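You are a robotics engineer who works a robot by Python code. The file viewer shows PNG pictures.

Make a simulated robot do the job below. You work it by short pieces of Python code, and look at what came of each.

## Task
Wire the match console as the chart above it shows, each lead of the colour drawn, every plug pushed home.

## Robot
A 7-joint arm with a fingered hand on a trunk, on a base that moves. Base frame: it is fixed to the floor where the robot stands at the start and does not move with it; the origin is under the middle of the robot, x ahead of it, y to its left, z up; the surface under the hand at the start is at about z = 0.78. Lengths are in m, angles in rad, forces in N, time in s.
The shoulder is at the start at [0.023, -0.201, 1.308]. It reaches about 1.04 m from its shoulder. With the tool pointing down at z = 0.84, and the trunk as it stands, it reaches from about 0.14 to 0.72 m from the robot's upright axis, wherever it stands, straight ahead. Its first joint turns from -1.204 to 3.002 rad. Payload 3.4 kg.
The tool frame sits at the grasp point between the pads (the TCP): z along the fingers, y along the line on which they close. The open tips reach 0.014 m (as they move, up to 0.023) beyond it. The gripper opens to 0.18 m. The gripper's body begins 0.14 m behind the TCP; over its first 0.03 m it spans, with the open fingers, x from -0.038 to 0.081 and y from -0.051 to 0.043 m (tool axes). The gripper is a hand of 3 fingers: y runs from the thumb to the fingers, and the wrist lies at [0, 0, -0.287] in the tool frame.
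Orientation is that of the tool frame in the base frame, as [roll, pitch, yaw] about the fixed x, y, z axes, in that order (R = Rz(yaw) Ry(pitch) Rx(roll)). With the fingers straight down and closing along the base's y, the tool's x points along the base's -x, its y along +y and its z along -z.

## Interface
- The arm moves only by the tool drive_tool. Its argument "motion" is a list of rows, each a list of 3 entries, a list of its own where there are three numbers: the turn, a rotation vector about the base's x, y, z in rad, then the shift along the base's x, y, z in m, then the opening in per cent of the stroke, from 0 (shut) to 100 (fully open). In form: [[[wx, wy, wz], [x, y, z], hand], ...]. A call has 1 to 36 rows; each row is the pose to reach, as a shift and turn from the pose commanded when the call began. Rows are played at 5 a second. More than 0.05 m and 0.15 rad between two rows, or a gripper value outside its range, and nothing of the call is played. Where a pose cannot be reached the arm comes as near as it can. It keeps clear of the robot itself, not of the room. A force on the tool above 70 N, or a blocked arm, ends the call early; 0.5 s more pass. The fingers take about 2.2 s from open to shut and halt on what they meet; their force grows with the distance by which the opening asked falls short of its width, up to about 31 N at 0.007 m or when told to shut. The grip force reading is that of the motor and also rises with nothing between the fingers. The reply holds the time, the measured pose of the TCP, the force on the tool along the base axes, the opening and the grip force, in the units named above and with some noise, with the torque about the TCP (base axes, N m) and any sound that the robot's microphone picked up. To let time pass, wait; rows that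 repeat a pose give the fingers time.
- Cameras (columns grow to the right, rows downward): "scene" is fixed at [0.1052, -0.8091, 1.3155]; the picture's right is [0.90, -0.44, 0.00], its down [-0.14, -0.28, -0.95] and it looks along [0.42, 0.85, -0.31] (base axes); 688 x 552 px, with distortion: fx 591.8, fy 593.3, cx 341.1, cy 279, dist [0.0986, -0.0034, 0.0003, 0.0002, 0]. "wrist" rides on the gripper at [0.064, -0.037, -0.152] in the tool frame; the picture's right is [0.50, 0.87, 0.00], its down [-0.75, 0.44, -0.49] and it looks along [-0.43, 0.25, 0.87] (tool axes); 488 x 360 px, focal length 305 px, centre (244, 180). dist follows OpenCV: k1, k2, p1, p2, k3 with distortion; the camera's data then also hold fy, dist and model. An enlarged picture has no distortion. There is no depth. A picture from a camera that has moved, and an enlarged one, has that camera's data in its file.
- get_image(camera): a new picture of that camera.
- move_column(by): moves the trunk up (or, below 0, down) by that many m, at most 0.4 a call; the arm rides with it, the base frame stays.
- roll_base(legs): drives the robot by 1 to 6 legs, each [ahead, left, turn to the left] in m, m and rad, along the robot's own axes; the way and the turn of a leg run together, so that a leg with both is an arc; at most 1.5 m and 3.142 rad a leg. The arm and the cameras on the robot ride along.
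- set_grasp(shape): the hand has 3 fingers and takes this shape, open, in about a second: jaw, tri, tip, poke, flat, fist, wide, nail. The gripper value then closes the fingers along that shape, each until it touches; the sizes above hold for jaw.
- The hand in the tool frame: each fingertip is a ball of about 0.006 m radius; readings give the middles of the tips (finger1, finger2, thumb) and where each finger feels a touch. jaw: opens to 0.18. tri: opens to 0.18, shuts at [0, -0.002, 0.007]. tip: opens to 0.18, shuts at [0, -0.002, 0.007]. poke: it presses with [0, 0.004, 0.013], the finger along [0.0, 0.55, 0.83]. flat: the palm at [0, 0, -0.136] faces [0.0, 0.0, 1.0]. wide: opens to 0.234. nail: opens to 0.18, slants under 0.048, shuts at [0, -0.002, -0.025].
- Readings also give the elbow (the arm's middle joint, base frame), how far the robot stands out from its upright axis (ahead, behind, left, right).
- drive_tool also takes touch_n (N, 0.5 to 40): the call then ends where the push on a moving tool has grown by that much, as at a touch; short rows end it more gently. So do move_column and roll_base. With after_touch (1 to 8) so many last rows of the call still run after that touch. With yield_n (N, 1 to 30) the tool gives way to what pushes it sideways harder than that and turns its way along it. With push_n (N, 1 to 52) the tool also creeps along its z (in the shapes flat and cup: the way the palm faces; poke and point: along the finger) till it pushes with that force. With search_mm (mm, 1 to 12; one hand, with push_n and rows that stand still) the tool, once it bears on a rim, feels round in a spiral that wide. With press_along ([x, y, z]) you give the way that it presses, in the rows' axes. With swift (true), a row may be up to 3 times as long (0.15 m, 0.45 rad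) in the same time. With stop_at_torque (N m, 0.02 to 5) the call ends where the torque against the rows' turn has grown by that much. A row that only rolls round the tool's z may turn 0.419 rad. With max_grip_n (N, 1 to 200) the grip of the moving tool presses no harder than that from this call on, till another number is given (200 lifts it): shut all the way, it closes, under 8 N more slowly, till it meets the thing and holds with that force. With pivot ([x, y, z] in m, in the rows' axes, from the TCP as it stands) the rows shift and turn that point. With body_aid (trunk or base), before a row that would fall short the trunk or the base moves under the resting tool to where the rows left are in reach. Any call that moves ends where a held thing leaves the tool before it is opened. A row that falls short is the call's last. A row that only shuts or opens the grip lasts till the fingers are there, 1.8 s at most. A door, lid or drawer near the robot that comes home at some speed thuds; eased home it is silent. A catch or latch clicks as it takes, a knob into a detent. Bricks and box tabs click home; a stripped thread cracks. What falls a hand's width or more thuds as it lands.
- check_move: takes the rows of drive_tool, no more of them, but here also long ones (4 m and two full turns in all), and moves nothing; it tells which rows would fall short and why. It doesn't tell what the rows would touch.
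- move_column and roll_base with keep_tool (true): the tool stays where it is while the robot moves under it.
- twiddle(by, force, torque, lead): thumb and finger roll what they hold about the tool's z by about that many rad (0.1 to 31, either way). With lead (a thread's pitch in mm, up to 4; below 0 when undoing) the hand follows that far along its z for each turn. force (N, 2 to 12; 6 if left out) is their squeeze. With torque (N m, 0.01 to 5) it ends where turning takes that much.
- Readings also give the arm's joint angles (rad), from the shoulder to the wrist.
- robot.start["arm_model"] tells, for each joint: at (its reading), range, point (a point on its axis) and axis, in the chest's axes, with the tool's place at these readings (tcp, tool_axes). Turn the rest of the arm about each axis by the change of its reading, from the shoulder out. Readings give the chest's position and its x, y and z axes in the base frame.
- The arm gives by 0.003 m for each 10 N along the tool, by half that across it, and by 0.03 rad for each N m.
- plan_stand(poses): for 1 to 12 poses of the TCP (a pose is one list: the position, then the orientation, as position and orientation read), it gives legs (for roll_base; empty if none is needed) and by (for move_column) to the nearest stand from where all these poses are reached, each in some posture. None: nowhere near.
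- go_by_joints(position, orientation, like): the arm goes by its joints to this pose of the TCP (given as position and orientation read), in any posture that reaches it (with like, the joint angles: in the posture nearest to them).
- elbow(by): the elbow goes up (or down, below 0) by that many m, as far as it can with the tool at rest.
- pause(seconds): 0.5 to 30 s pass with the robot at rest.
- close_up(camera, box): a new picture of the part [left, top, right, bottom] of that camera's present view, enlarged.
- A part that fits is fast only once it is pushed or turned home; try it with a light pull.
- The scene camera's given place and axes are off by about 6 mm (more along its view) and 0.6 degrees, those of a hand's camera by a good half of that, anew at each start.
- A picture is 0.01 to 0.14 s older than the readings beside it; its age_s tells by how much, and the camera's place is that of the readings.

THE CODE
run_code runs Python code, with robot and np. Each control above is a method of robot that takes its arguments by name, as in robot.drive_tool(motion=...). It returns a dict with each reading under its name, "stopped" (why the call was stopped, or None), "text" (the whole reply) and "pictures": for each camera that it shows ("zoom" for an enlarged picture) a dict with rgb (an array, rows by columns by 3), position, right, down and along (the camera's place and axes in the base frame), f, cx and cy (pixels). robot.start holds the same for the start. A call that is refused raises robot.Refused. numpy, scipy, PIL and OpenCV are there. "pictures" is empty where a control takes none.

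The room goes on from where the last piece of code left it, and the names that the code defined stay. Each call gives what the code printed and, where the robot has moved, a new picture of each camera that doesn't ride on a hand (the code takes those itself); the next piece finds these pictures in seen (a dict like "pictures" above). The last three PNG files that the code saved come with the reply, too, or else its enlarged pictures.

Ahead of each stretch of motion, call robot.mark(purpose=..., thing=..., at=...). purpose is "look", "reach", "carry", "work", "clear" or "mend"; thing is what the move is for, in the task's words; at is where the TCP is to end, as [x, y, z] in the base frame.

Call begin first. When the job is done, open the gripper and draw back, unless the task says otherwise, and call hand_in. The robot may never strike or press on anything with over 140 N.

Request:
begin()

```text
The code runs in /workdir/runs/start0.
t: 0.0
position: [0.3523, -0.3354, 1.2167]
orientation: [3.141, 0.0, 3.14]
force: [0.4, -0.2, 0.2]
ft_torque: [0.0, 0.01, 0.02]
gripper_width: 0.1801
finger_force: 0.0
shape: jaw
fingertips: [[0.083, 0.0475, 0.0076], [-0.0831, 0.0482, 0.0072], [-0.0003, -0.0962, 0.007]]
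joint angles: [-0.014, 2.073, 0.258, 2.012, -1.026, 1.548, 2.08]
elbow: [0.0609, -0.5317, 1.4981]
trunk travel left (down, up): [-0.414, 0.128]
robot x, y, heading: [0.0, -0.0006, -0.001]
stands out: [0.445, 0.256, 0.239, 0.628]
chest position: [0.0059, -0.0081, 1.3083]
chest axes: [[0.9999, 0.0001, -0.0124], [0.0, 1.0, 0.0054], [0.0124, -0.0054, 0.9999]]
at 0 s; pictures: scene
```

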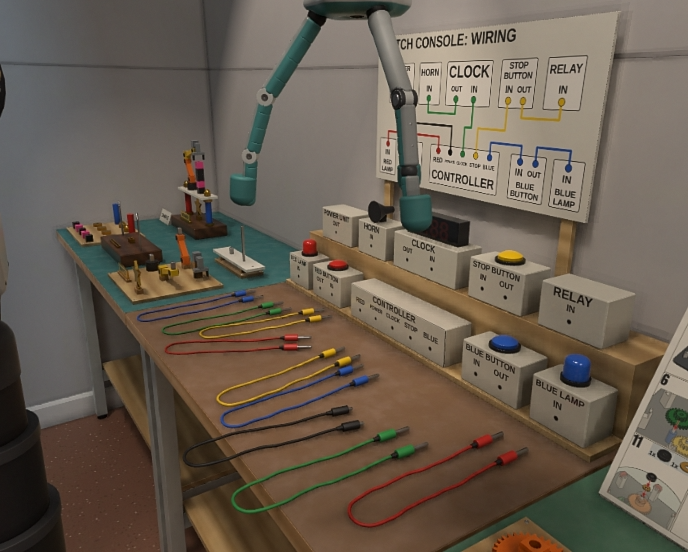

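```python
print(robot.start.keys())
print(robot.start['arm_model'])
from PIL import Image
for k,v in robot.start['pictures'].items():
    print(k,{a:b for a,b in v.items() if a!='rgb'})
def save(p,n):
    Image.fromarray(p['rgb']).save(n)
r=robot.close_up(camera='scene',box=[370,10,630,230]); print(r['text']); save(r['pictures']['zoom'],'a.png')
r=robot.close_up(camera='scene',box=[270,190,480,370]); save(r['pictures']['zoom'],'b.png')
r=robot.get_image(camera='wrist'); print(r['text']); save(r['pictures']['wrist'],'c.png')
print({a:b for a,b in r['pictures']['wrist'].items() if a!='rgb'})
```

```text
dict_keys(['stopped', 'text', 't', 'position', 'orientation', 'force', 'ft_torque', 'gripper_width', 'finger_force', 'shape', 'fingertips', 'joint angles', 'elbow', 'trunk travel left (down, up)', 'robot x, y, heading', 'stands out', 'chest position', 'chest axes', 'pictures', 'arm_model'])
{'at': [-0.01309, 2.07328, 0.25866, 2.01236, -1.02643, 1.54758, 2.08043], 'range': [[-1.15192, 2.96706], [-0.40143, 2.56563], [-2.56563, 2.56563], [0.03491, 2.51327], [-2.86234, 2.86234], [-2.00713, 2.00713], [-3.00197, 3.00197]], 'point': [[0.0181, -0.119, 0.0012], [0.0181, -0.1939, 0.0016], [0.0187, -0.2947, 0.0578], [0.0513, -0.5261, 0.1956], [0.1641, -0.4946, 0.2108], [0.343, -0.3193, 0.206], [0.3437, -0.3198, 0.151]], 'axis': [[-0.0001, -1.0, 0.0054], [-0.9999, 0.0001, 0.0116], [0.0055, -0.8737, 0.4864], [-0.2458, 0.4702, 0.8476], [0.874, 0.4857, -0.016], [-0.4859, 0.8739, -0.0148], [0.0136, -0.0094, -0.9999]], 'slides': [False, False, False, False, False, False, False], 'tcp': [0.3469, -0.3219, -0.0812], 'tool_axes': [[-0.9999, 0.002, -0.0136], [0.0022, 1.0, -0.0094], [0.0136, -0.0094, -0.9999]]}
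scene {'position': array([ 0.1052, -0.8091,  1.3155]), 'right': array([ 0.8993, -0.4373,  0.    ]), 'down': array([-0.1377, -0.2831, -0.9491]), 'along': array([ 0.4151,  0.8536, -0.3148]), 'f': 591.8, 'cx': 341.1, 'cy': 279.0, 'fy': 593.3, 'dist': array([ 0.0986, -0.0034,  0.0003,  0.0002,  0.    ]), 'model': 'radial', 'age_s': 0.022}
wrist {'position': array([ 0.2893, -0.372 ,  1.3696]), 'right': array([-4.981e-01,  8.670e-01,  5.000e-04]), 'down': array([0.7551, 0.4335, 0.4919]), 'along': array([ 0.4263,  0.2454, -0.8706]), 'f': 305.4, 'cx': 244.0, 'cy': 180.0, 'age_s': 0.023}
2.54 times; it has an f, cx and cy of its own
taken
{'position': array([ 0.2893, -0.372 ,  1.3696]), 'right': array([-4.981e-01,  8.670e-01,  5.000e-04]), 'down': array([0.7551, 0.4335, 0.4919]), 'along': array([ 0.4263,  0.2454, -0.8706]), 'f': 305.4, 'cx': 244.0, 'cy': 180.0, 'age_s': 0.023}
at 0 s; pictures: a.png, b.png, c.png
```

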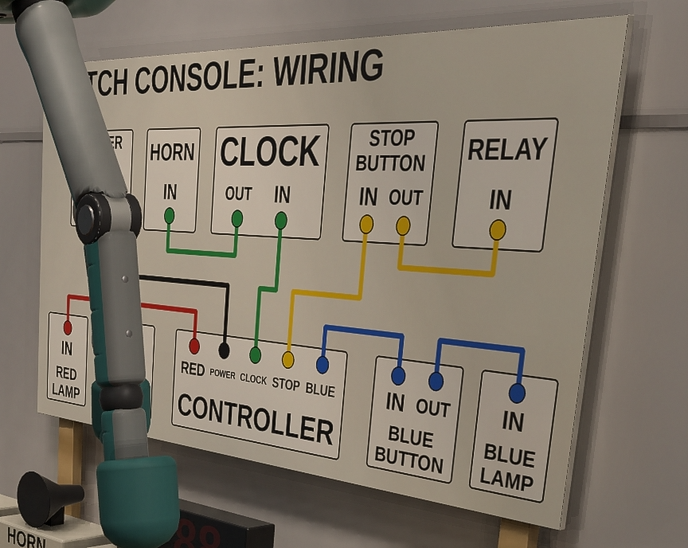

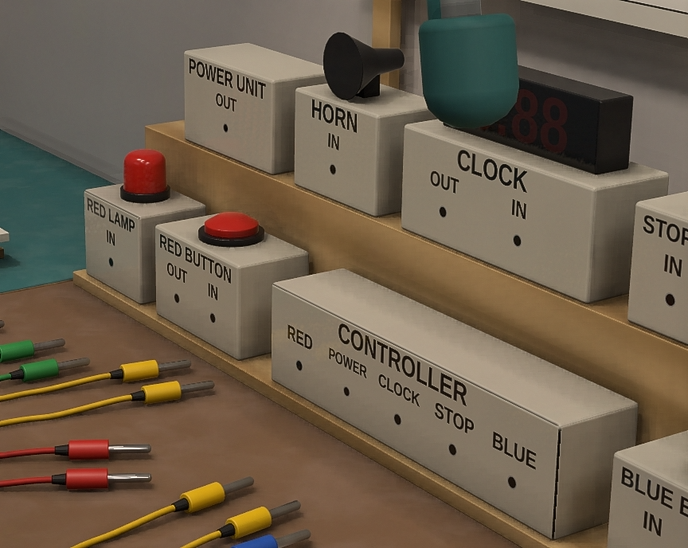

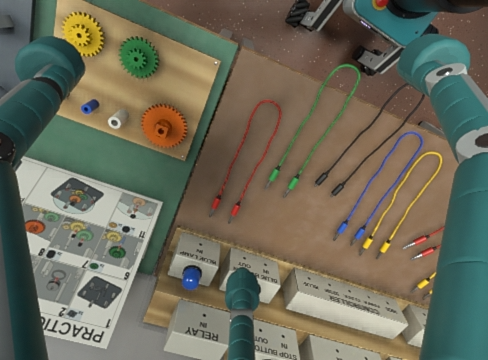

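```python
import cv2, pickle
Z={}
def zoom(cam,box,name):
    r=robot.close_up(camera=cam,box=box); p=r['pictures']['zoom']; Z[name]=p; save(p,name+'.png'); 
    print(name,p['rgb'].shape,p['f'],p['cx'],p['cy'])
    return p
zoom('scene',[120,260,350,400],'z1')
zoom('scene',[170,330,400,510],'z2')
zoom('scene',[420,230,650,470],'z3')
```

```text
z1 (548, 688, 3) 1792.5 660.8 120.5
z2 (548, 688, 3) 1782.5 510.9 -143.8
z3 (548, 688, 3) 1368.3 -94.1 112.6
at 0 s; pictures: z1.png, z2.png, z3.png
```

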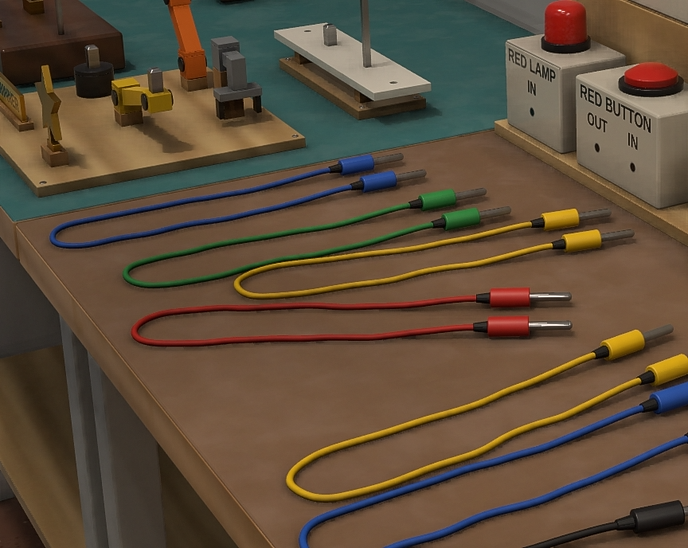

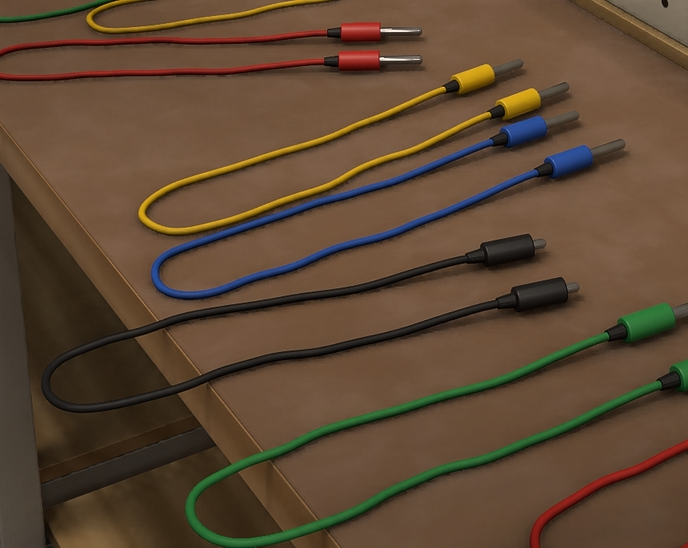

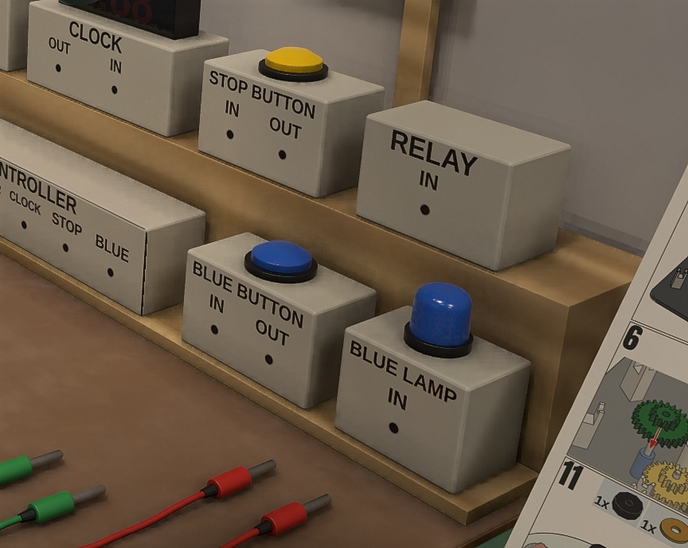

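```python
zoom('wrist',[190,50,350,230],'w1')
zoom('wrist',[300,100,460,300],'w2')
zoom('wrist',[150,210,430,360],'w3')
```

```text
w1 (360, 488, 3) 610.8 192.0 260.0
w2 (360, 488, 3) 549.8 48.8 144.0
w3 (360, 488, 3) 532.3 163.8 46.3
at 0 s; pictures: w1.png, w2.png, w3.png
```

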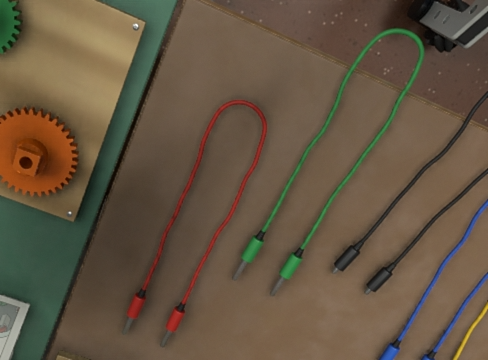

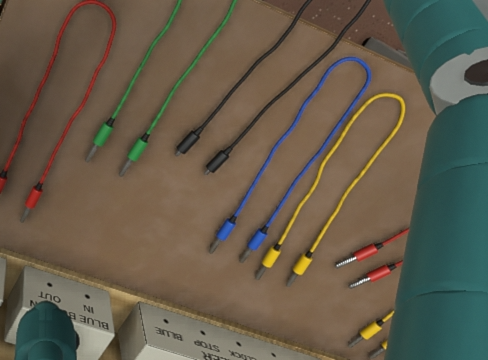

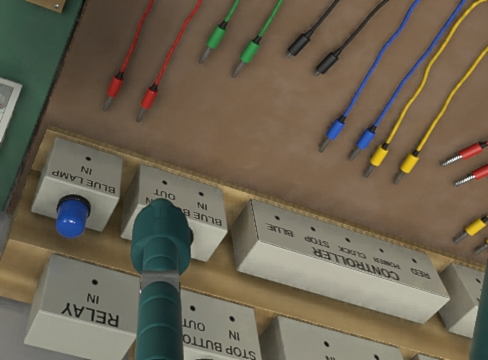

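```python
np.set_printoptions(precision=4,suppress=True,linewidth=150)
def ray(p,u,v):
    x=(u-p['cx'])/p['f']; y=(v-p['cy'])/p.get('fy',p['f'])
    if 'dist' in p and p['dist'] is not None:
        K=np.array([[p['f'],0,p['cx']],[0,p.get('fy',p['f']),p['cy']],[0,0,1]])
        x,y=cv2.undistortPoints(np.array([[[u,v]]],float),K,np.array(p['dist']))[0,0]
    d=np.array(p['along'])+x*np.array(p['right'])+y*np.array(p['down'])
    return np.array(p['position']),d/np.linalg.norm(d)
def onplane(p,u,v,val,ax=2):
    o,d=ray(p,u,v); return o+d*(val-o[ax])/d[ax]
def tri(*obs):
    A=np.zeros((3,3));b=np.zeros(3);rs=[]
    for p,u,v in obs:
        o,d=ray(p,u,v);M=np.eye(3)-np.outer(d,d);A+=M;b+=M@o;rs.append((o,M))
    X=np.linalg.solve(A,b)
    return X,[round(float(np.linalg.norm(M@(X-o)))*1000,1) for o,M in rs]
def proj(p,X):
    d=np.array(X)-p['position']; z=d@p['along']; x=d@p['right']/z;y=d@p['down']/z
    if 'dist' in p and p['dist'] is not None:
        k=p['dist'];r2=x*x+y*y;s=1+k[0]*r2+k[1]*r2*r2+k[4]*r2**3
        x,y=x*s+2*k[2]*x*y+k[3]*(r2+2*x*x),y*s+k[2]*(r2+2*y*y)+2*k[3]*x*y
    return np.array([p['cx']+p['f']*x,p['cy']+p.get('fy',p['f'])*y])
print({a:b for a,b in Z['z3'].items() if a!='rgb'})
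z1,z2,z3,w1,w2,w3=[Z[k] for k in ['z1','z2','z3','w1','w2','w3']]
print('blue lamp in',tri((z3,393.5,428),(w3,88,158.5)))
print('bb out',tri((z3,269,359.5),(w3,165,183)))
print('bb in',tri((z3,214,329.5),(w3,201,194)))
print('c blue',tri((z3,110,272),(w3,277,218)))
print('c stop',tri((z3,65.5,247.5),(w3,313,229)))
print('c clock',tri((z3,24,225),(w3,349,240)))
print('relay',tri((z3,425,210),(w3,95,282)))
print('stop out',tri((z3,282.5,155),(w3,193,308)))
print('stop in',tri((z3,230,134.5),(w3,232,319)))
print('clock in',tri((z3,114,90),(w3,326,344)))
print('red1',tri((z3,232,480),(w1,174,320)))
print('red2',tri((z3,286,517),(w1,136,307)))
print('blk',tri((z2,508,250),(w1,379,279)),tri((z2,540,294),(w1,347,258)))
print('blue',tri((z2,523,130),(w2,257,239)),tri((z2,570,161),(w2,226,230)))
print('yel',tri((z2,473,79),(w2,302,264)),tri((z2,518,103),(w2,271,257)))
print('red',tri((z2,360,31),(w2,379,273)),tri((z2,359,61),(w2,366,252)))
```

```text
{'position': array([ 0.1052, -0.8091,  1.3155]), 'right': array([ 0.8993, -0.4373,  0.    ]), 'down': array([-0.1377, -0.2831, -0.9491]), 'along': array([ 0.4151,  0.8536, -0.3148]), 'f': 1368.3, 'cx': -94.1, 'cy': 112.6, 'age_s': 0.022}
blue lamp in (array([ 0.7623, -0.2184,  0.8172]), [0.2, 0.2])
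bb out (array([ 0.7489, -0.1061,  0.8176]), [0.4, 0.4])
bb in (array([ 0.7393, -0.053 ,  0.8202]), [0.1, 0.1])
c blue (array([0.7223, 0.0653, 0.8231]), [0.1, 0.1])
c stop (array([0.7145, 0.1237, 0.8237]), [0.4, 0.4])
c clock (array([0.708 , 0.1854, 0.8226]), [1.1, 1.1])
relay (array([ 0.8304, -0.1594,  0.9428]), [1.2, 1.2])
stop out (array([ 0.8118, -0.0299,  0.9447]), [1.4, 1.4])
stop in (array([0.8036, 0.0241, 0.9463]), [1.1, 1.1])
clock in (array([0.7816, 0.1584, 0.9498]), [0.7, 0.7])
red1 (array([ 0.653 , -0.1867,  0.7889]), [0.1, 0.1])
red2 (array([ 0.6606, -0.2323,  0.786 ]), [0.1, 0.1])
blk (array([ 0.4898, -0.0165,  0.7903]), [0.9, 0.9]) (array([ 0.4865, -0.0628,  0.7891]), [0.9, 0.9])
blue (array([0.5579, 0.1026, 0.7952]), [0.7, 0.7]) (array([0.5689, 0.0604, 0.7908]), [0.4, 0.4])
yel (array([0.5613, 0.1856, 0.7944]), [0.7, 0.7]) (array([0.5731, 0.1408, 0.7938]), [0.7, 0.7])
red (array([0.5191, 0.2858, 0.7977]), [0.8, 0.8]) (array([0.5023, 0.2459, 0.7944]), [0.6, 0.6])
at 0 s; pictures: none, as the robot has not moved
```

```python
from scipy.spatial.transform import Rotation as Rot
def Rof(r): return Rot.from_euler('xyz',r['orientation']).as_matrix()
S=robot.start
def draw(p,pts,name,scale=1):
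    im=p['rgb'].copy()
    if scale!=1: im=cv2.resize(im,None,fx=scale,fy=scale,interpolation=cv2.INTER_CUBIC)
    for X in pts:
        u,v=(proj(p,X)+0.5)*scale-0.5
        if abs(u)<5000 and abs(v)<5000: cv2.drawMarker(im,(int(round(u)),int(round(v))),(255,0,255),cv2.MARKER_CROSS,9,1)
    Image.fromarray(im).save(name)
tips=[np.array(S['position'])+Rof(S)@np.array(t) for t in S['fingertips']]
p=zoom('scene',[200,0,490,240],'h1'); draw(p,tips,'h1.png')
p=zoom('scene',[250,300,365,392],'h2')
p=zoom('scene',[310,390,425,482],'h3')
print(proj(S['pictures']['scene'],tips[0]),proj(S['pictures']['scene'],tips[1]),proj(S['pictures']['scene'],tips[2]))
```

```text
h1 (548, 688, 3) 1385.1 334.9 638.3
h2 (548, 688, 3) 3545.2 544.6 -125.1
h3 (548, 688, 3) 3557.5 186.4 -658.5
[253.8209 203.5894] [407.4892 189.4766] [415.2385 226.5082]
at 0 s; pictures: h1.png, h2.png, h3.png
```

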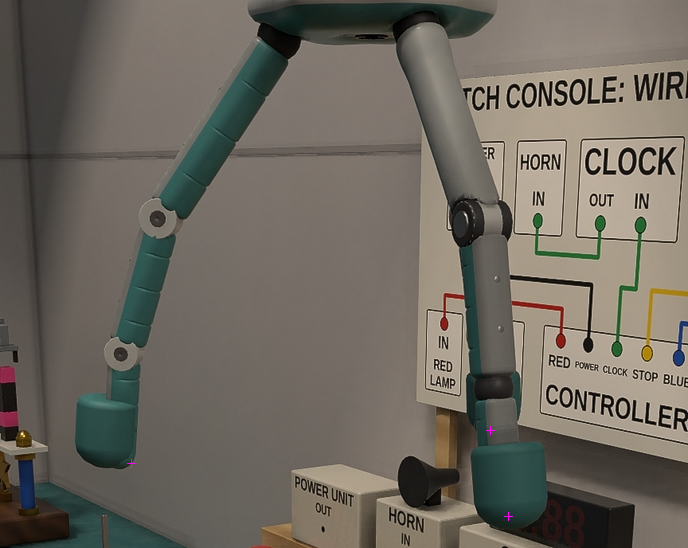

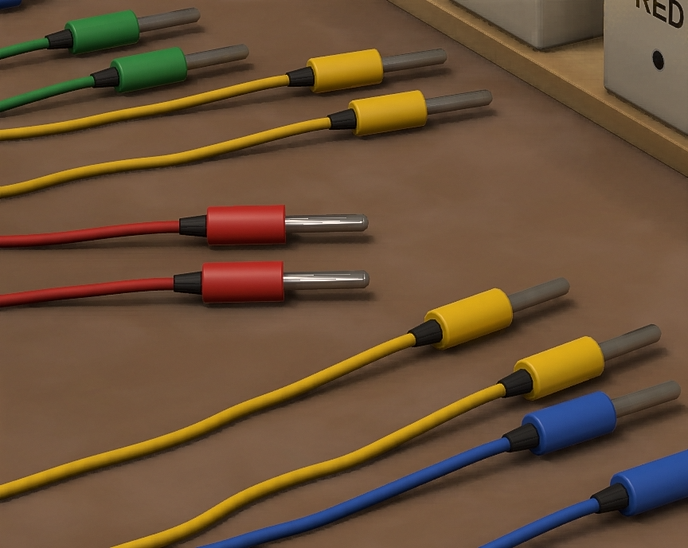

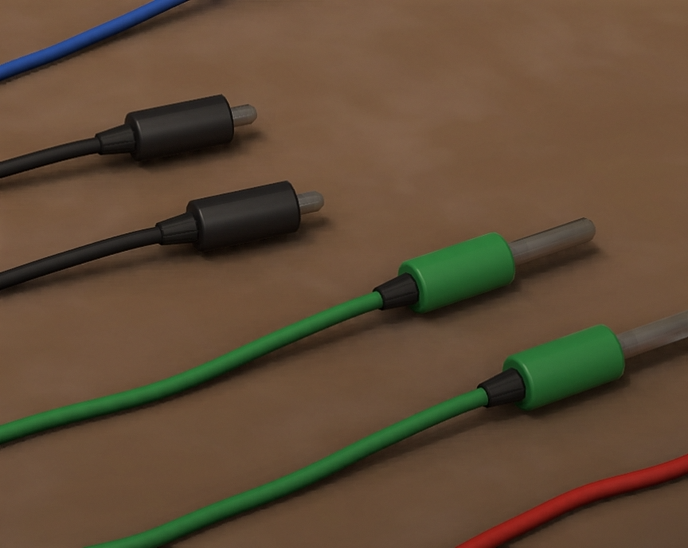

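```python
sc=S['pictures']['scene']
zb=zoom('scene',[270,190,480,370],'zb')
# table height by scene cam ~0.782+0.012*y
def ontab(p,u,v,h=0.0):
    z=0.785+h
    for i in range(3):
        X=onplane(p,u,v,z); z=0.7835+0.02*X[1]+h
    return X
print('edge',ontab(z1,18,222),ontab(z1,330,545),ontab(z2,0,122),ontab(z2,345,548),ontab(w1,195,0),ontab(w1,488,135))
print('far table edge',ontab(z1,18,222),ontab(z1,495,128))
def onface(p,u,v,X0,yaw=np.radians(7.7)):
    n=np.array([np.cos(yaw),np.sin(yaw),0]);o,d=ray(p,u,v);return o+d*((np.array(X0)-o)@n)/(d@n)
L0=[0.7393,-0.053,0.82];U0=[0.8036,0.0241,0.946]
for n,uv in dict(rl=(110.5,261.5),rbo=(177,298),rbi=(213,318),cred=(299,365.5),cpow=(346.5,391.5),cclk=(397.5,419.5),cstop=(452.5,450),cblue=(512,482.5)).items(): print(n,onface(zb,*uv,L0))
for n,uv in dict(pow=(226,128),horn=(333,169),clko=(443,212),clki=(517,240.5),sti=(670,299)).items(): print(n,onface(zb,*uv,U0))
print('ctrl corners',onface(zb,557,430,L0),onface(zb,555,535,L0),onface(zb,273,285,L0),onface(zb,273,380,L0))
for n,uv in dict(b1=(356,163),b2=(379,180),g1=(436,199),g2=(461,218),y1=(560,219),y2=(582,239),r1=(510,297),r2=(508,326)).items(): print(n,ontab(z1,*uv,0.007))
poses=[[x,y,z,np.pi,0,np.pi] for x,y,z in [(0.65,-0.23,0.79),(0.73,-0.22,0.82),(0.8,-0.16,0.945),(0.62,0.55,0.82),(0.7,0.5,0.945),(0.45,0.6,0.79)]]
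print(robot.plan_stand(poses=poses)['text'])
```

```text
zb (548, 688, 3) 1810.8 241.2 270.8
edge [0.2249 0.5943 0.7954] [0.3183 0.0446 0.7844] [0.2631 0.2718 0.7889] [ 0.3232 -0.1938  0.7796] [ 0.3455 -0.3362  0.7768] [ 0.3077 -0.0235  0.783 ]
far table edge [0.2249 0.5943 0.7954] [0.6448 0.645  0.7964]
rl [0.654  0.5776 0.8308]
rbo [0.6687 0.4694 0.829 ]
rbi [0.6759 0.4157 0.828 ]
cred [0.6917 0.2989 0.8259]
cpow [0.6996 0.2407 0.8251]
cclk [0.7075 0.1825 0.8242]
cstop [0.7154 0.1241 0.823 ]
cblue [0.7233 0.0657 0.8223]
pow [0.7367 0.5186 0.9533]
horn [0.7569 0.3697 0.9518]
clko [0.7745 0.2391 0.9498]
clki [0.785  0.1617 0.949 ]
sti [0.8037 0.0231 0.9477]
ctrl corners [0.7283 0.0284 0.8723] [0.7288 0.0247 0.8024] [0.6871 0.3331 0.8792] [0.6872 0.3324 0.8031]
b1 [0.4991 0.5925 0.8023]
b2 [0.5048 0.5462 0.8014]
g1 [0.5336 0.4865 0.8002]
g2 [0.5382 0.4404 0.7993]
y1 [0.608  0.406  0.7986]
y2 [0.6078 0.3622 0.7977]
r1 [0.5197 0.2879 0.7963]
r2 [0.5014 0.2449 0.7954]
legs: [[0.075, 0.075, 0.0], [0.0, 0.0, 1.571]]
by: 0.0
at 0 s; pictures: scene, zb.png
```

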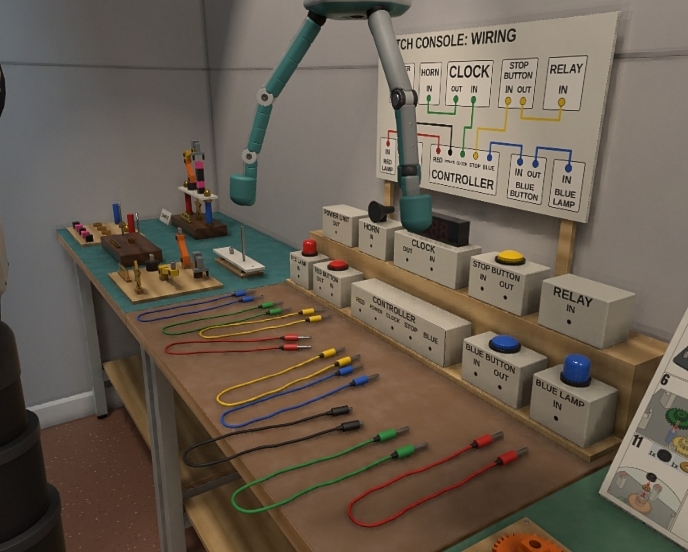

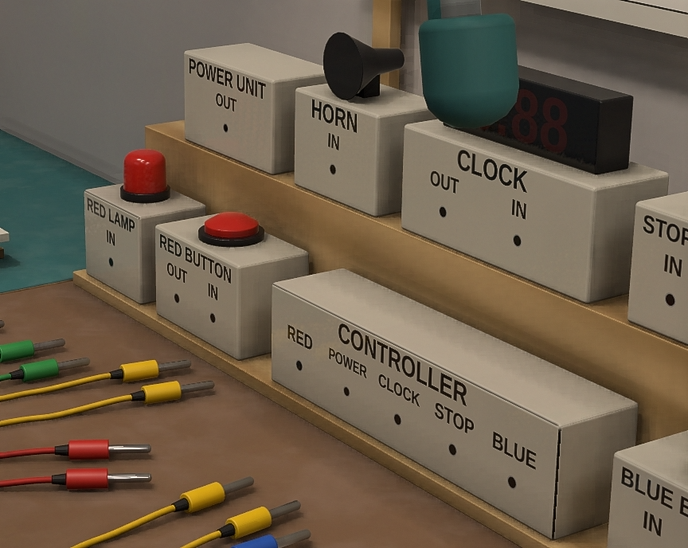

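```python
p=zoom('scene',[215,150,275,215],'f1'); draw(p,tips,'f1.png')
p=zoom('scene',[385,170,445,240],'f2'); draw(p,tips,'f2.png')
pa=zoom('wrist',[200,260,285,330],'f3'); pb=zoom('wrist',[385,25,485,110],'f4'); pc=zoom('wrist',[5,25,105,110],'f5')
ims=[]
for n in ['f3','f4','f5']:
    draw(Z[n],tips,n+'.png'); ims.append(np.array(Image.open(n+'.png')))
import os
for n in ['f3','f4','f5']: os.remove(n+'.png')
Image.fromarray(np.hstack(ims)).save('f6.png')
```

```text
f1 (548, 688, 3) 5031.1 1156.5 1087.5
f2 (548, 688, 3) 4661.8 -236.0 853.1
f3 (360, 488, 3) 1570.7 251.7 -411.4
f4 (360, 488, 3) 1293.5 -545.4 656.5
f5 (360, 488, 3) 1293.5 1033.4 656.5
at 0 s; pictures: f1.png, f2.png, f6.png
```

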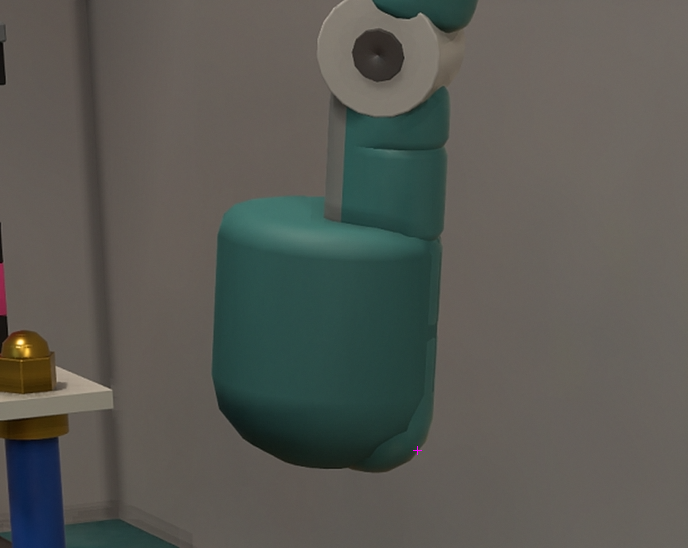

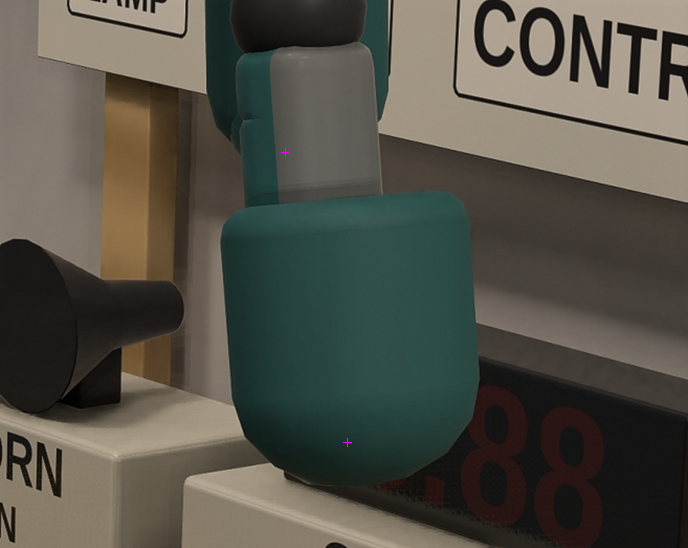

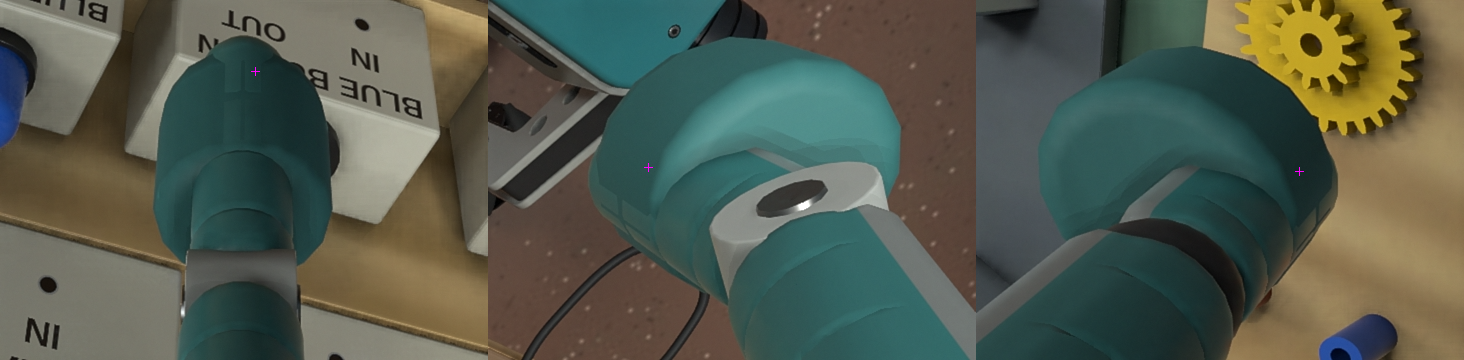

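```python
YAW=np.radians(7.7)
def Rdown(yaw,tilt=0.0):
    # plug axis (tool -x) points along yaw; tilt leans the hand back
    return Rot.from_euler('z',yaw).as_matrix()@Rot.from_euler('y',-tilt).as_matrix()@np.diag([-1.,1,-1])
def eul(R): return list(Rot.from_matrix(R).as_euler('xyz'))
P0=np.array(S['position']);R0=Rof(S)
def chk(X,R):
    rv=Rot.from_matrix(R@R0.T).as_rotvec()
    return robot.check_move(motion=[[list(rv),list(np.array(X)-P0),100]])
for X in [(0.65,-0.19,0.793),(0.745,-0.22,0.82),(0.72,-0.05,0.82),(0.815,-0.16,0.945),(0.70,0.07,0.82),(0.57,0.06,0.793),(0.49,-0.06,0.793)]:
    r=chk(X,Rdown(YAW)); print(X,r['text'])
    print('   ',robot.plan_stand(poses=[list(X)+eul(Rdown(YAW))])['text'].replace('\n',' '))
p=zoom('wrist',[270,0,430,110],'base')
p=zoom('scene',[0,280,260,552],'base2')
```

```text
(0.65, -0.19, 0.793) would fall short: row 1 (row 1: joint 1, 2 at its end (1 is at the shoulder); short by 0.146 m and 0.035 rad; another posture of the arm reaches the last pose; with body_aid the robot looks for a place from which the rows are in reach)
fingertips at the last pose, as now bent (base frame): [[0.561, -0.152, 0.788], [0.725, -0.13, 0.788], [0.662, -0.283, 0.788]]
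    legs: [[0.075, 0.0, 0.0]] by: 0.0
(0.745, -0.22, 0.82) would fall short: row 1 (row 1: joint 1, 2 at its end (1 is at the shoulder); short by 0.184 m and 0.052 rad; another posture of the arm reaches the last pose; with body_aid the robot looks for a place from which the rows are in reach)
fingertips at the last pose, as now bent (base frame): [[0.656, -0.182, 0.815], [0.82, -0.16, 0.815], [0.757, -0.313, 0.815]]
    legs: [[0.075, 0.0, 0.0]] by: -0.2
(0.72, -0.05, 0.82) would fall short: row 1 (row 1: joint 1, 2 at its end (1 is at the shoulder); short by 0.247 m and 0.052 rad; another posture of the arm reaches the last pose; with body_aid the robot looks for a place from which the rows are in reach)
fingertips at the last pose, as now bent (base frame): [[0.631, -0.012, 0.815], [0.795, 0.01, 0.815], [0.732, -0.143, 0.815]]
    legs: [[0.075, 0.0, 0.0]] by: -0.2
(0.815, -0.16, 0.945) would fall short: row 1 (row 1: joint 1, 2 at its end (1 is at the shoulder); short by 0.207 m and 0.052 rad; the last pose is in reach with the trunk moved by -0.2 m; with body_aid the robot looks for a place from which the rows are in reach)
fingertips at the last pose, as now bent (base frame): [[0.726, -0.122, 0.94], [0.89, -0.1, 0.94], [0.827, -0.253, 0.94]]
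    legs: [[0.075, 0.0, 0.0], [0.0, 0.0, 0.524]] by: -0.1
(0.7, 0.07, 0.82) would fall short: row 1 (row 1: joint 1, 2 at its end (1 is at the shoulder); short by 0.311 m and 0.052 rad; another posture of the arm reaches the last pose; with body_aid the robot looks for a place from which the rows are in reach)
fingertips at the last pose, as now bent (base frame): [[0.611, 0.108, 0.815], [0.775, 0.13, 0.815], [0.712, -0.023, 0.815]]
    legs: [[0.075, 0.075, 0.0]] by: -0.2
(0.57, 0.06, 0.793) would fall short: row 1 (row 1: joint 1, 2 at its end (1 is at the shoulder); short by 0.258 m and 0.052 rad; another posture of the arm reaches the last pose; with body_aid the robot looks for a place from which the rows are in reach)
fingertips at the last pose, as now bent (base frame): [[0.481, 0.098, 0.788], [0.645, 0.12, 0.788], [0.582, -0.033, 0.788]]
    legs: [] by: -0.1
(0.49, -0.06, 0.793) would fall short: row 1 (row 1: joint 1, 2 at its end (1 is at the shoulder); short by 0.144 m and 0.035 rad; another posture of the arm reaches the last pose; with body_aid the robot looks for a place from which the rows are in reach)
fingertips at the last pose, as now bent (base frame): [[0.401, -0.022, 0.788], [0.565, 0.0, 0.788], [0.502, -0.153, 0.788]]
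    legs: [] by: 0.0
base (360, 488, 3) 931.5 -79.3 549.0
base2 (548, 688, 3) 1220.7 710.6 -1.9
at 0 s; pictures: scene, base.png, base2.png
```

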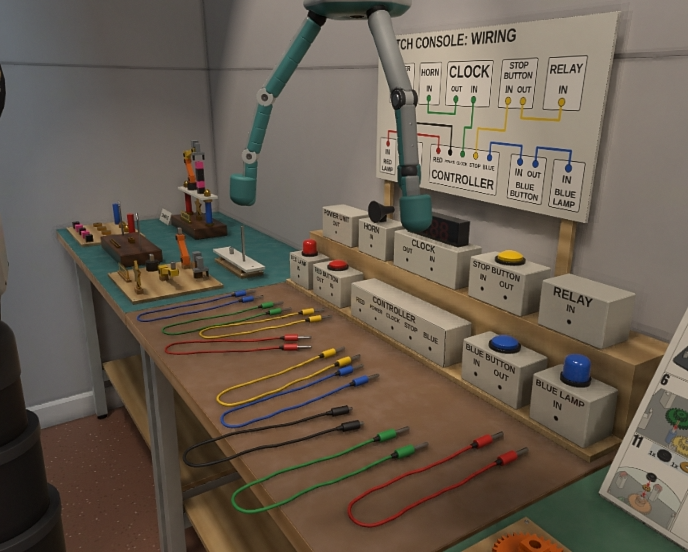

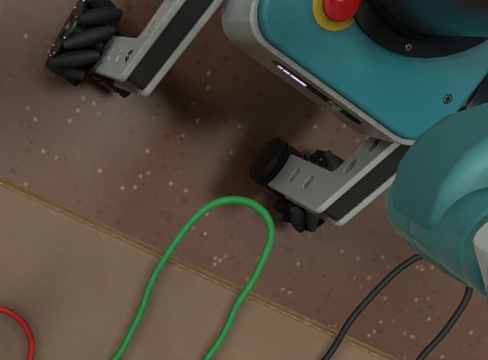

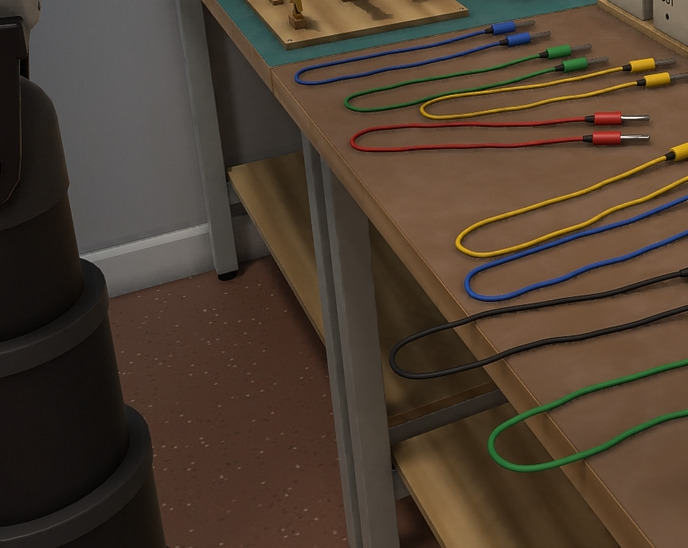

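```python
N=np.array([np.cos(YAW),np.sin(YAW),0]);T=np.array([-np.sin(YAW),np.cos(YAW),0]);UP=np.array([0,0,1.])
def con(X): X=np.array(X);return np.array([X@N,X@T,X[2]])
def wor(c): return c[0]*N+c[1]*T+c[2]*UP
b2=Z['base2'];b1=Z['base']
print('far leg foot',con(onplane(b2,228,279,0)))
print('edge',con([0.2249,0.5943,0.79]),con([0.3183,0.0446,0.78]),con([0.3077,-0.0235,0.78]),con([0.3455,-0.3362,0.78]))
for d in (0.33,0.35,0.37):
    print(d,'shelf',con(onface(b2,391,445,wor([d,0,0]))),con(onface(b2,435,548,wor([d,0,0]))),'leg',con(onface(b2,365,440,wor([d,0,0]))),con(onface(b2,228,172,wor([d,0,0]))))
for uv,z in [((48,62),.06),((75,85),.06),((125,95),.1),((255,175),.16),((310,230),.06),((335,225),.14),((225,35),.3),((400,145),.3)]:
    print(uv,onplane(b1,*uv,z))
AM=S['arm_model']
def fk(q,allp=False):
    M=np.eye(4);pts=[];axs=[]
    for i in range(7):
        a=np.array(AM['axis'][i]);a=a/np.linalg.norm(a);p=np.array(AM['point'][i])
        pts.append(M[:3,:3]@p+M[:3,3]);axs.append(M[:3,:3]@a)
        Rj=Rot.from_rotvec(a*(q[i]-AM['at'][i])).as_matrix();J=np.eye(4);J[:3,:3]=Rj;J[:3,3]=p-Rj@p
        M=M@J
    X=M[:3,:3]@np.array(AM['tcp'])+M[:3,3];R=M[:3,:3]@np.array(AM['tool_axes']).T
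    return (X,R,np.array(pts),np.array(axs)) if allp else (X,R)
from scipy.optimize import least_squares
LO=np.array([r[0] for r in AM['range']]);HI=np.array([r[1] for r in AM['range']])
def ik(X,R,q0,w=0.002,qpref=None):
    qpref=q0 if qpref is None else qpref
    def f(q):
        x,r=fk(q);return np.r_[x-X,0.3*Rot.from_matrix(r@R.T).as_rotvec(),w*(q-qpref)]
    s=least_squares(f,np.clip(q0,LO+0.06,HI-0.06),bounds=(LO+0.05,HI-0.05))
    return s.x,np.linalg.norm(f(s.x)[:6])
def tochest(X,R,bx,by,bh,dz):
    Rb=Rot.from_euler('z',bh).as_matrix();C=Rb@np.array(S['chest axes']).T
    o=np.array([bx,by,dz])+Rb@np.array(S['chest position'])
    return C.T@(np.array(X)-o),C.T@R,o,C
q0=np.array(S['joint angles'])
print(fk(q0),tochest(P0,R0,0,0,0,0)[:2])
X,R,pts,axs=fk(np.zeros(7),True);print(X,R,pts,axs)
```

```text
far leg foot [0.3818 1.5253 0.    ]
edge [0.3025 0.5588 0.79  ] [0.3214 0.0016 0.78  ] [ 0.3018 -0.0645  0.78  ] [ 0.2973 -0.3795  0.78  ]
0.33 shelf [0.33   0.3341 0.4081] [0.33   0.212  0.3584] leg [0.33   0.4393 0.3458] [0.33   1.0754 0.4398]
0.35 shelf [0.35   0.4029 0.3538] [0.35   0.2735 0.3012] leg [0.35   0.5144 0.2878] [0.35   1.1886 0.3874]
0.37 shelf [0.37   0.4717 0.2995] [0.37   0.335  0.2439] leg [0.37   0.5895 0.2297] [0.37   1.3018 0.335 ]
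(48, 62) [ 0.2469 -0.2126  0.06  ]
(75, 85) [ 0.2513 -0.1688  0.06  ]
(125, 95) [ 0.231  -0.1155  0.1   ]
(255, 175) [0.2263 0.0612 0.16  ]
(310, 230) [0.2383 0.207  0.06  ]
(335, 225) [0.221 0.195 0.14 ]
(225, 35) [ 0.1459 -0.1009  0.3   ]
(400, 145) [0.1339 0.125  0.3   ]
(array([ 0.3467, -0.322 , -0.0816]), array([[-0.9999,  0.0024,  0.0117],
       [ 0.0022,  1.    , -0.0089],
       [-0.0117, -0.0089, -0.9999]])) (array([ 0.3475, -0.3278, -0.0855]), array([[-0.9999,  0.0017,  0.0124],
       [ 0.0016,  1.    , -0.0048],
       [-0.0124, -0.0048, -0.9999]]))
[ 0.0195 -0.2659 -1.0253] [[-0.0002  1.      0.0013]
 [ 1.      0.0002 -0.0054]
 [-0.0053  0.0013 -1.    ]] [[ 0.0181 -0.119   0.0012]
 [ 0.0181 -0.1939  0.0016]
 [ 0.0182 -0.1946 -0.1138]
 [ 0.0507 -0.196  -0.3831]
 [ 0.0187 -0.1966 -0.4968]
 [ 0.019  -0.2643 -0.738 ]
 [ 0.0191 -0.2646 -0.793 ]] [[-0.0001 -1.      0.0054]
 [-1.      0.     -0.0015]
 [ 0.0014 -0.0055 -1.    ]
 [ 0.0001 -1.      0.0054]
 [ 0.0014 -0.0054 -1.    ]
 [ 0.0002 -1.      0.0054]
 [ 0.0013 -0.0054 -1.    ]]
at 0 s; pictures: none, as the robot has not moved
```

```python
targets=[(0.71,0.485,0.82,0),(0.71,0.1,0.82,0),(0.71,-0.32,0.82,0),(0.785,0.415,0.945,0),(0.785,-0.27,0.945,0),(0.785,0.06,0.945,0),(0.57,0.52,0.793,-0.3),(0.47,-0.1,0.793,-0.3),(0.62,-0.32,0.793,0),(0.55,0.2,0.793,-0.6),(0.45,0.15,0.793,0),(0.6,0.1,1.0,0)]
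qmid=np.array([0.6,0.7,0.0,1.3,0,0,0])
rng=np.random.default_rng(0)
def best_ik(X,R,n=10):
    out=[]
    for i in range(n):
        qi=LO+(HI-LO)*rng.random(7)
        q,e=ik(X,R,qi,w=0.003,qpref=(LO+HI)/2)
        q,e=ik(X,R,q,w=1e-5)
        if e<1e-3: out.append(q)
    return out
X,R,o,C=tochest(wor([0.71,0.1,0.82]),Rdown(YAW),*wor([0.06,0.2,0])[:2],YAW+0.6,-0.1)
for q in best_ik(X,R,14):
    print(q, con(o+C@fk(q,True)[2][3]))
```

```text
[ 0.8187  1.2565 -0.8615  1.5515 -1.7856  1.5386  2.3887] [ 0.4929 -0.1829  1.1255]
[ 0.9377 -0.2301  0.9468  1.591  -0.9009 -1.9475 -1.9953] [0.4192 0.2765 0.9951]
[ 0.9377 -0.2301  0.9468  1.591  -0.9009 -1.9475 -1.9953] [0.4192 0.2765 0.9951]
[-0.7971  2.5058 -0.2727  1.6702 -0.4003  0.5398  1.8606] [ 0.5261 -0.0111  1.3967]
[ 0.8187  1.2565 -0.8614  1.5515 -1.7856  1.5386  2.3887] [ 0.4929 -0.1829  1.1255]
[ 1.1949 -0.3509  1.4294  1.9335  1.9105  1.6991  0.6361] [0.4221 0.3269 1.0724]
[ 0.561   1.205  -0.6186  1.9355  1.2677 -1.6459 -0.4142] [ 0.4782 -0.186   1.0902]
[ 0.561   1.2051 -0.6186  1.9355  1.2677 -1.6459 -0.4142] [ 0.4782 -0.186   1.0902]
[-0.7971  2.5058 -0.2727  1.6702 -0.4003  0.5398  1.8606] [ 0.5261 -0.0111  1.3967]
[2.1796 0.1249 2.5057 1.9126 0.9833 0.5494 0.7813] [0.5025 0.1768 1.4009]
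[ 0.8187  1.2565 -0.8614  1.5515 -1.7856  1.5386  2.3887] [ 0.4929 -0.1829  1.1255]
at 0 s; pictures: none, as the robot has not moved
```

```python
qA=np.array([0.82,1.26,-0.86,1.55,-1.79,1.54,2.39]);qB=np.array([0.56,1.2,-0.62,1.94,1.27,-1.65,-0.41])
def evalstand(bn,bt,psi,dz,qb,verbose=False):
    worst=9;res=[]
    for n,t,z,dy in targets:
        X,R,o,C=tochest(wor([n,t,z]),Rdown(YAW+dy),*wor([bn,bt,0])[:2],YAW+psi,dz)
        q,e=ik(X,R,qb,w=0.01,qpref=(LO+HI)/2*0.5+qb*0.5);q,e=ik(X,R,q,w=1e-5)
        m=np.minimum(q-LO,HI-q);mm=m.min() if e<1e-3 else -e
        mm=min(mm,q[3]-0.45) if e<1e-3 else mm
        worst=min(worst,mm)
        if verbose: print((n,t,z,dy),q,round(e,4),con(o+C@fk(q,True)[2][3]))
    return round(worst,2)
import time;t0=time.time()
for psi,bt in [(0,0.28),(0.4,0.26),(0.8,0.2)]:
    for dz in (-0.1,-0.2):
        print(psi,dz,evalstand(0.07,bt,psi,dz,qA),evalstand(0.07,bt,psi,dz,qB),time.time()-t0)
```

```text
0 -0.1 -0.29 -0.01 2.5450754165649414
0 -0.2 -0.13 -0.02 5.1803131103515625
0.4 -0.1 -0.03 -0.04 7.2231764793396
0.4 -0.2 -0.07 -0.06 9.448588371276855
0.8 -0.1 -0.03 -0.08 11.608867168426514
0.8 -0.2 -0.07 -0.09 14.321117401123047
at 0 s; pictures: none, as the robot has not moved
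```

```python
print('B 0,-0.15');evalstand(0.08,0.28,0,-0.15,qB,True)
print('B 0.5,-0.1');evalstand(0.08,0.22,0.5,-0.1,qB,True)
print('A 0.5,-0.1');evalstand(0.08,0.22,0.5,-0.1,qA,True)
```

```text
B 0,-0.15
(0.71, 0.485, 0.82, 0) [ 1.2735 -0.342  -1.1066  0.7964  0.9588 -1.7413 -0.5566] 0.0 [0.4446 0.234  1.0652]
(0.71, 0.1, 0.82, 0) [ 1.0584  0.5213 -0.9247  1.5983  1.1037 -1.9116 -0.7243] 0.0 [ 0.4137 -0.0915  1.0022]
(0.71, -0.32, 0.82, 0) [ 1.1573  0.8058 -0.7416  0.857   1.0102 -1.7409 -1.6916] 0.0 [ 0.3707 -0.1847  1.064 ]
(0.785, 0.415, 0.945, 0) [ 1.685  -0.3514 -1.5138  0.3999  1.5853 -1.6541 -0.8162] 0.0063 [0.4523 0.2404 1.1965]
(0.785, -0.27, 0.945, 0) [ 1.6933  0.553  -1.6005  0.3536  1.5706 -1.6479 -1.772 ] 0.0098 [ 0.4462 -0.0969  1.1959]
(0.785, 0.06, 0.945, 0) [ 1.4034  0.4483 -1.0139  1.2063  1.2292 -1.9474 -0.9242] 0.0 [ 0.4598 -0.0643  1.1117]
(0.57, 0.52, 0.793, -0.3) [ 0.9993 -0.2622 -1.1441  1.383   0.8542 -1.9471  0.1044] 0.0 [0.4153 0.2058 0.9694]
(0.47, -0.1, 0.793, -0.3) [ 0.4555  1.4177 -0.6306  2.3293  1.3459 -1.5356 -0.4295] 0.0 [ 0.1606 -0.2994  1.1   ]
(0.62, -0.32, 0.793, 0) [ 0.7989  1.0925 -0.6201  1.3717  1.1981 -1.7157 -1.4831] 0.0 [ 0.2596 -0.2551  1.0406]
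(0.55, 0.2, 0.793, -0.6) [ 0.9173  0.5663 -1.05    2.1395  1.1472 -1.9479  0.3728] 0.0 [ 0.3812 -0.105   0.9617]
(0.45, 0.15, 0.793, 0) [ 0.7821  0.7674 -1.0025  2.4633  1.1846 -1.9571 -0.1122] 0.005 [ 0.3224 -0.1698  0.9586]
(0.6, 0.1, 1.0, 0) [ 1.5151  0.7919 -1.1295  2.0003  1.697  -1.9474 -0.3489] 0.0 [ 0.3952 -0.1756  1.1529]
B 0.5,-0.1
(0.71, 0.485, 0.82, 0) [ 1.0627  0.1824 -0.921   1.2194  0.882  -1.8315 -0.3005] 0.0 [0.5197 0.179  1.0354]
(0.71, 0.1, 0.82, 0) [ 0.6326  1.1165 -0.674   1.9504  1.2297 -1.7023 -0.4367] 0.0 [ 0.4728 -0.1796  1.0714]
(0.71, -0.32, 0.82, 0) [ 0.5671  1.7552 -1.0404  1.4539  1.803  -1.1241 -1.377 ] 0.0 [ 0.3736 -0.2866  1.2541]
(0.785, 0.415, 0.945, 0) [ 1.2806  0.3091 -0.8984  1.1605  1.0432 -1.9474 -0.4217] 0.0 [0.5614 0.1466 1.1167]
(0.785, -0.27, 0.945, 0) [ 0.5492  1.5227 -0.4163  1.3041  1.4984 -1.6777 -1.3193] 0.0 [ 0.4181 -0.2628  1.1967]
(0.785, 0.06, 0.945, 0) [ 0.9355  1.0762 -0.63    1.7047  1.311  -1.9474 -0.6325] 0.0 [ 0.5093 -0.1514  1.1093]
(0.57, 0.52, 0.793, -0.3) [ 0.8823  0.1287 -0.9707  1.5584  0.8121 -1.9344  0.2928] 0.0 [0.4778 0.1807 0.9746]
(0.47, -0.1, 0.793, -0.3) [-0.283   2.3168 -1.0818  2.4633  0.389  -0.1972  0.7433] 0.0 [ 0.4163 -0.1703  1.4344]
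(0.62, -0.32, 0.793, 0) [ 0.6688  1.9329 -1.3501  1.7437  1.7975 -0.8921 -1.3037] 0.0 [ 0.3231 -0.3     1.2976]
(0.55, 0.2, 0.793, -0.6) [ 0.5214  0.9825 -0.7877  2.3524  1.0758 -1.793   0.6201] 0.0 [ 0.4623 -0.1518  1.0169]
(0.45, 0.15, 0.793, 0) [ 0.1802  0.8868 -0.5143  2.4633  1.0171 -1.9571 -0.0209] 0.0498 [ 0.398  -0.165   0.9617]
(0.6, 0.1, 1.0, 0) [ 0.8732  1.3063 -0.5248  2.3393  1.6953 -1.9436 -0.1067] 0.0 [ 0.4671 -0.2172  1.1542]
A 0.5,-0.1
(0.71, 0.485, 0.82, 0) [ 1.3322  0.2853 -1.3073  0.8475 -1.8756  1.5527  2.6039] 0.0 [0.5588 0.1617 1.1233]
(0.71, 0.1, 0.82, 0) [ 0.8807  1.1779 -0.9042  1.5708 -1.8202  1.5749  2.3764] 0.0 [ 0.4893 -0.1807  1.1137]
(0.71, -0.32, 0.82, 0) [ 0.3944  1.7356 -1.0191  1.063  -1.0897  1.1203  1.3385] 0.0 [ 0.3838 -0.2819  1.2485]
(0.785, 0.415, 0.945, 0) [ 1.5124  0.3875 -1.2781  0.7572 -1.8101  1.7049  2.4148] 0.0 [0.5766 0.1277 1.1923]
(0.785, -0.27, 0.945, 0) [ 0.9034  1.4872 -0.6925  0.8774 -1.7408  1.6915  1.4269] 0.0 [ 0.4304 -0.2538  1.1949]
(0.785, 0.06, 0.945, 0) [ 1.1823  1.1459 -0.9098  1.311  -1.8079  1.8081  2.1536] 0.0 [ 0.5145 -0.1604  1.1561]
(0.57, 0.52, 0.793, -0.3) [ 0.8346  0.0547 -0.5834  1.2925 -2.6434  1.9571  2.952 ] 0.0072 [0.4635 0.1954 0.9665]
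(0.47, -0.1, 0.793, -0.3) [ 0.4263  2.0479 -1.2298  2.1869 -1.6039  0.7109  2.6185] 0.0 [ 0.3239 -0.2822  1.3501]
(0.62, -0.32, 0.793, 0) [ 0.4502  1.9231 -1.3635  1.3845 -0.9256  0.8326  1.3177] 0.0 [ 0.3428 -0.2905  1.305 ]
(0.55, 0.2, 0.793, -0.6) [ 0.1427  0.6446 -0.0257  2.0421 -2.3458  1.9571  2.952 ] 0.0503 [ 0.3719 -0.1135  0.9075]
(0.45, 0.15, 0.793, 0) [ 0.2264  1.0633 -0.4317  2.3305 -2.0564  1.7811  2.9437] 0.0 [ 0.4183 -0.2012  1.0208]
(0.6, 0.1, 1.0, 0) [ 1.0641  1.3158 -0.7551  1.9547 -1.5725  1.9063  2.6574] 0.0 [ 0.4741 -0.2129  1.1704]
at 0 s; pictures: none, as the robot has not moved
```

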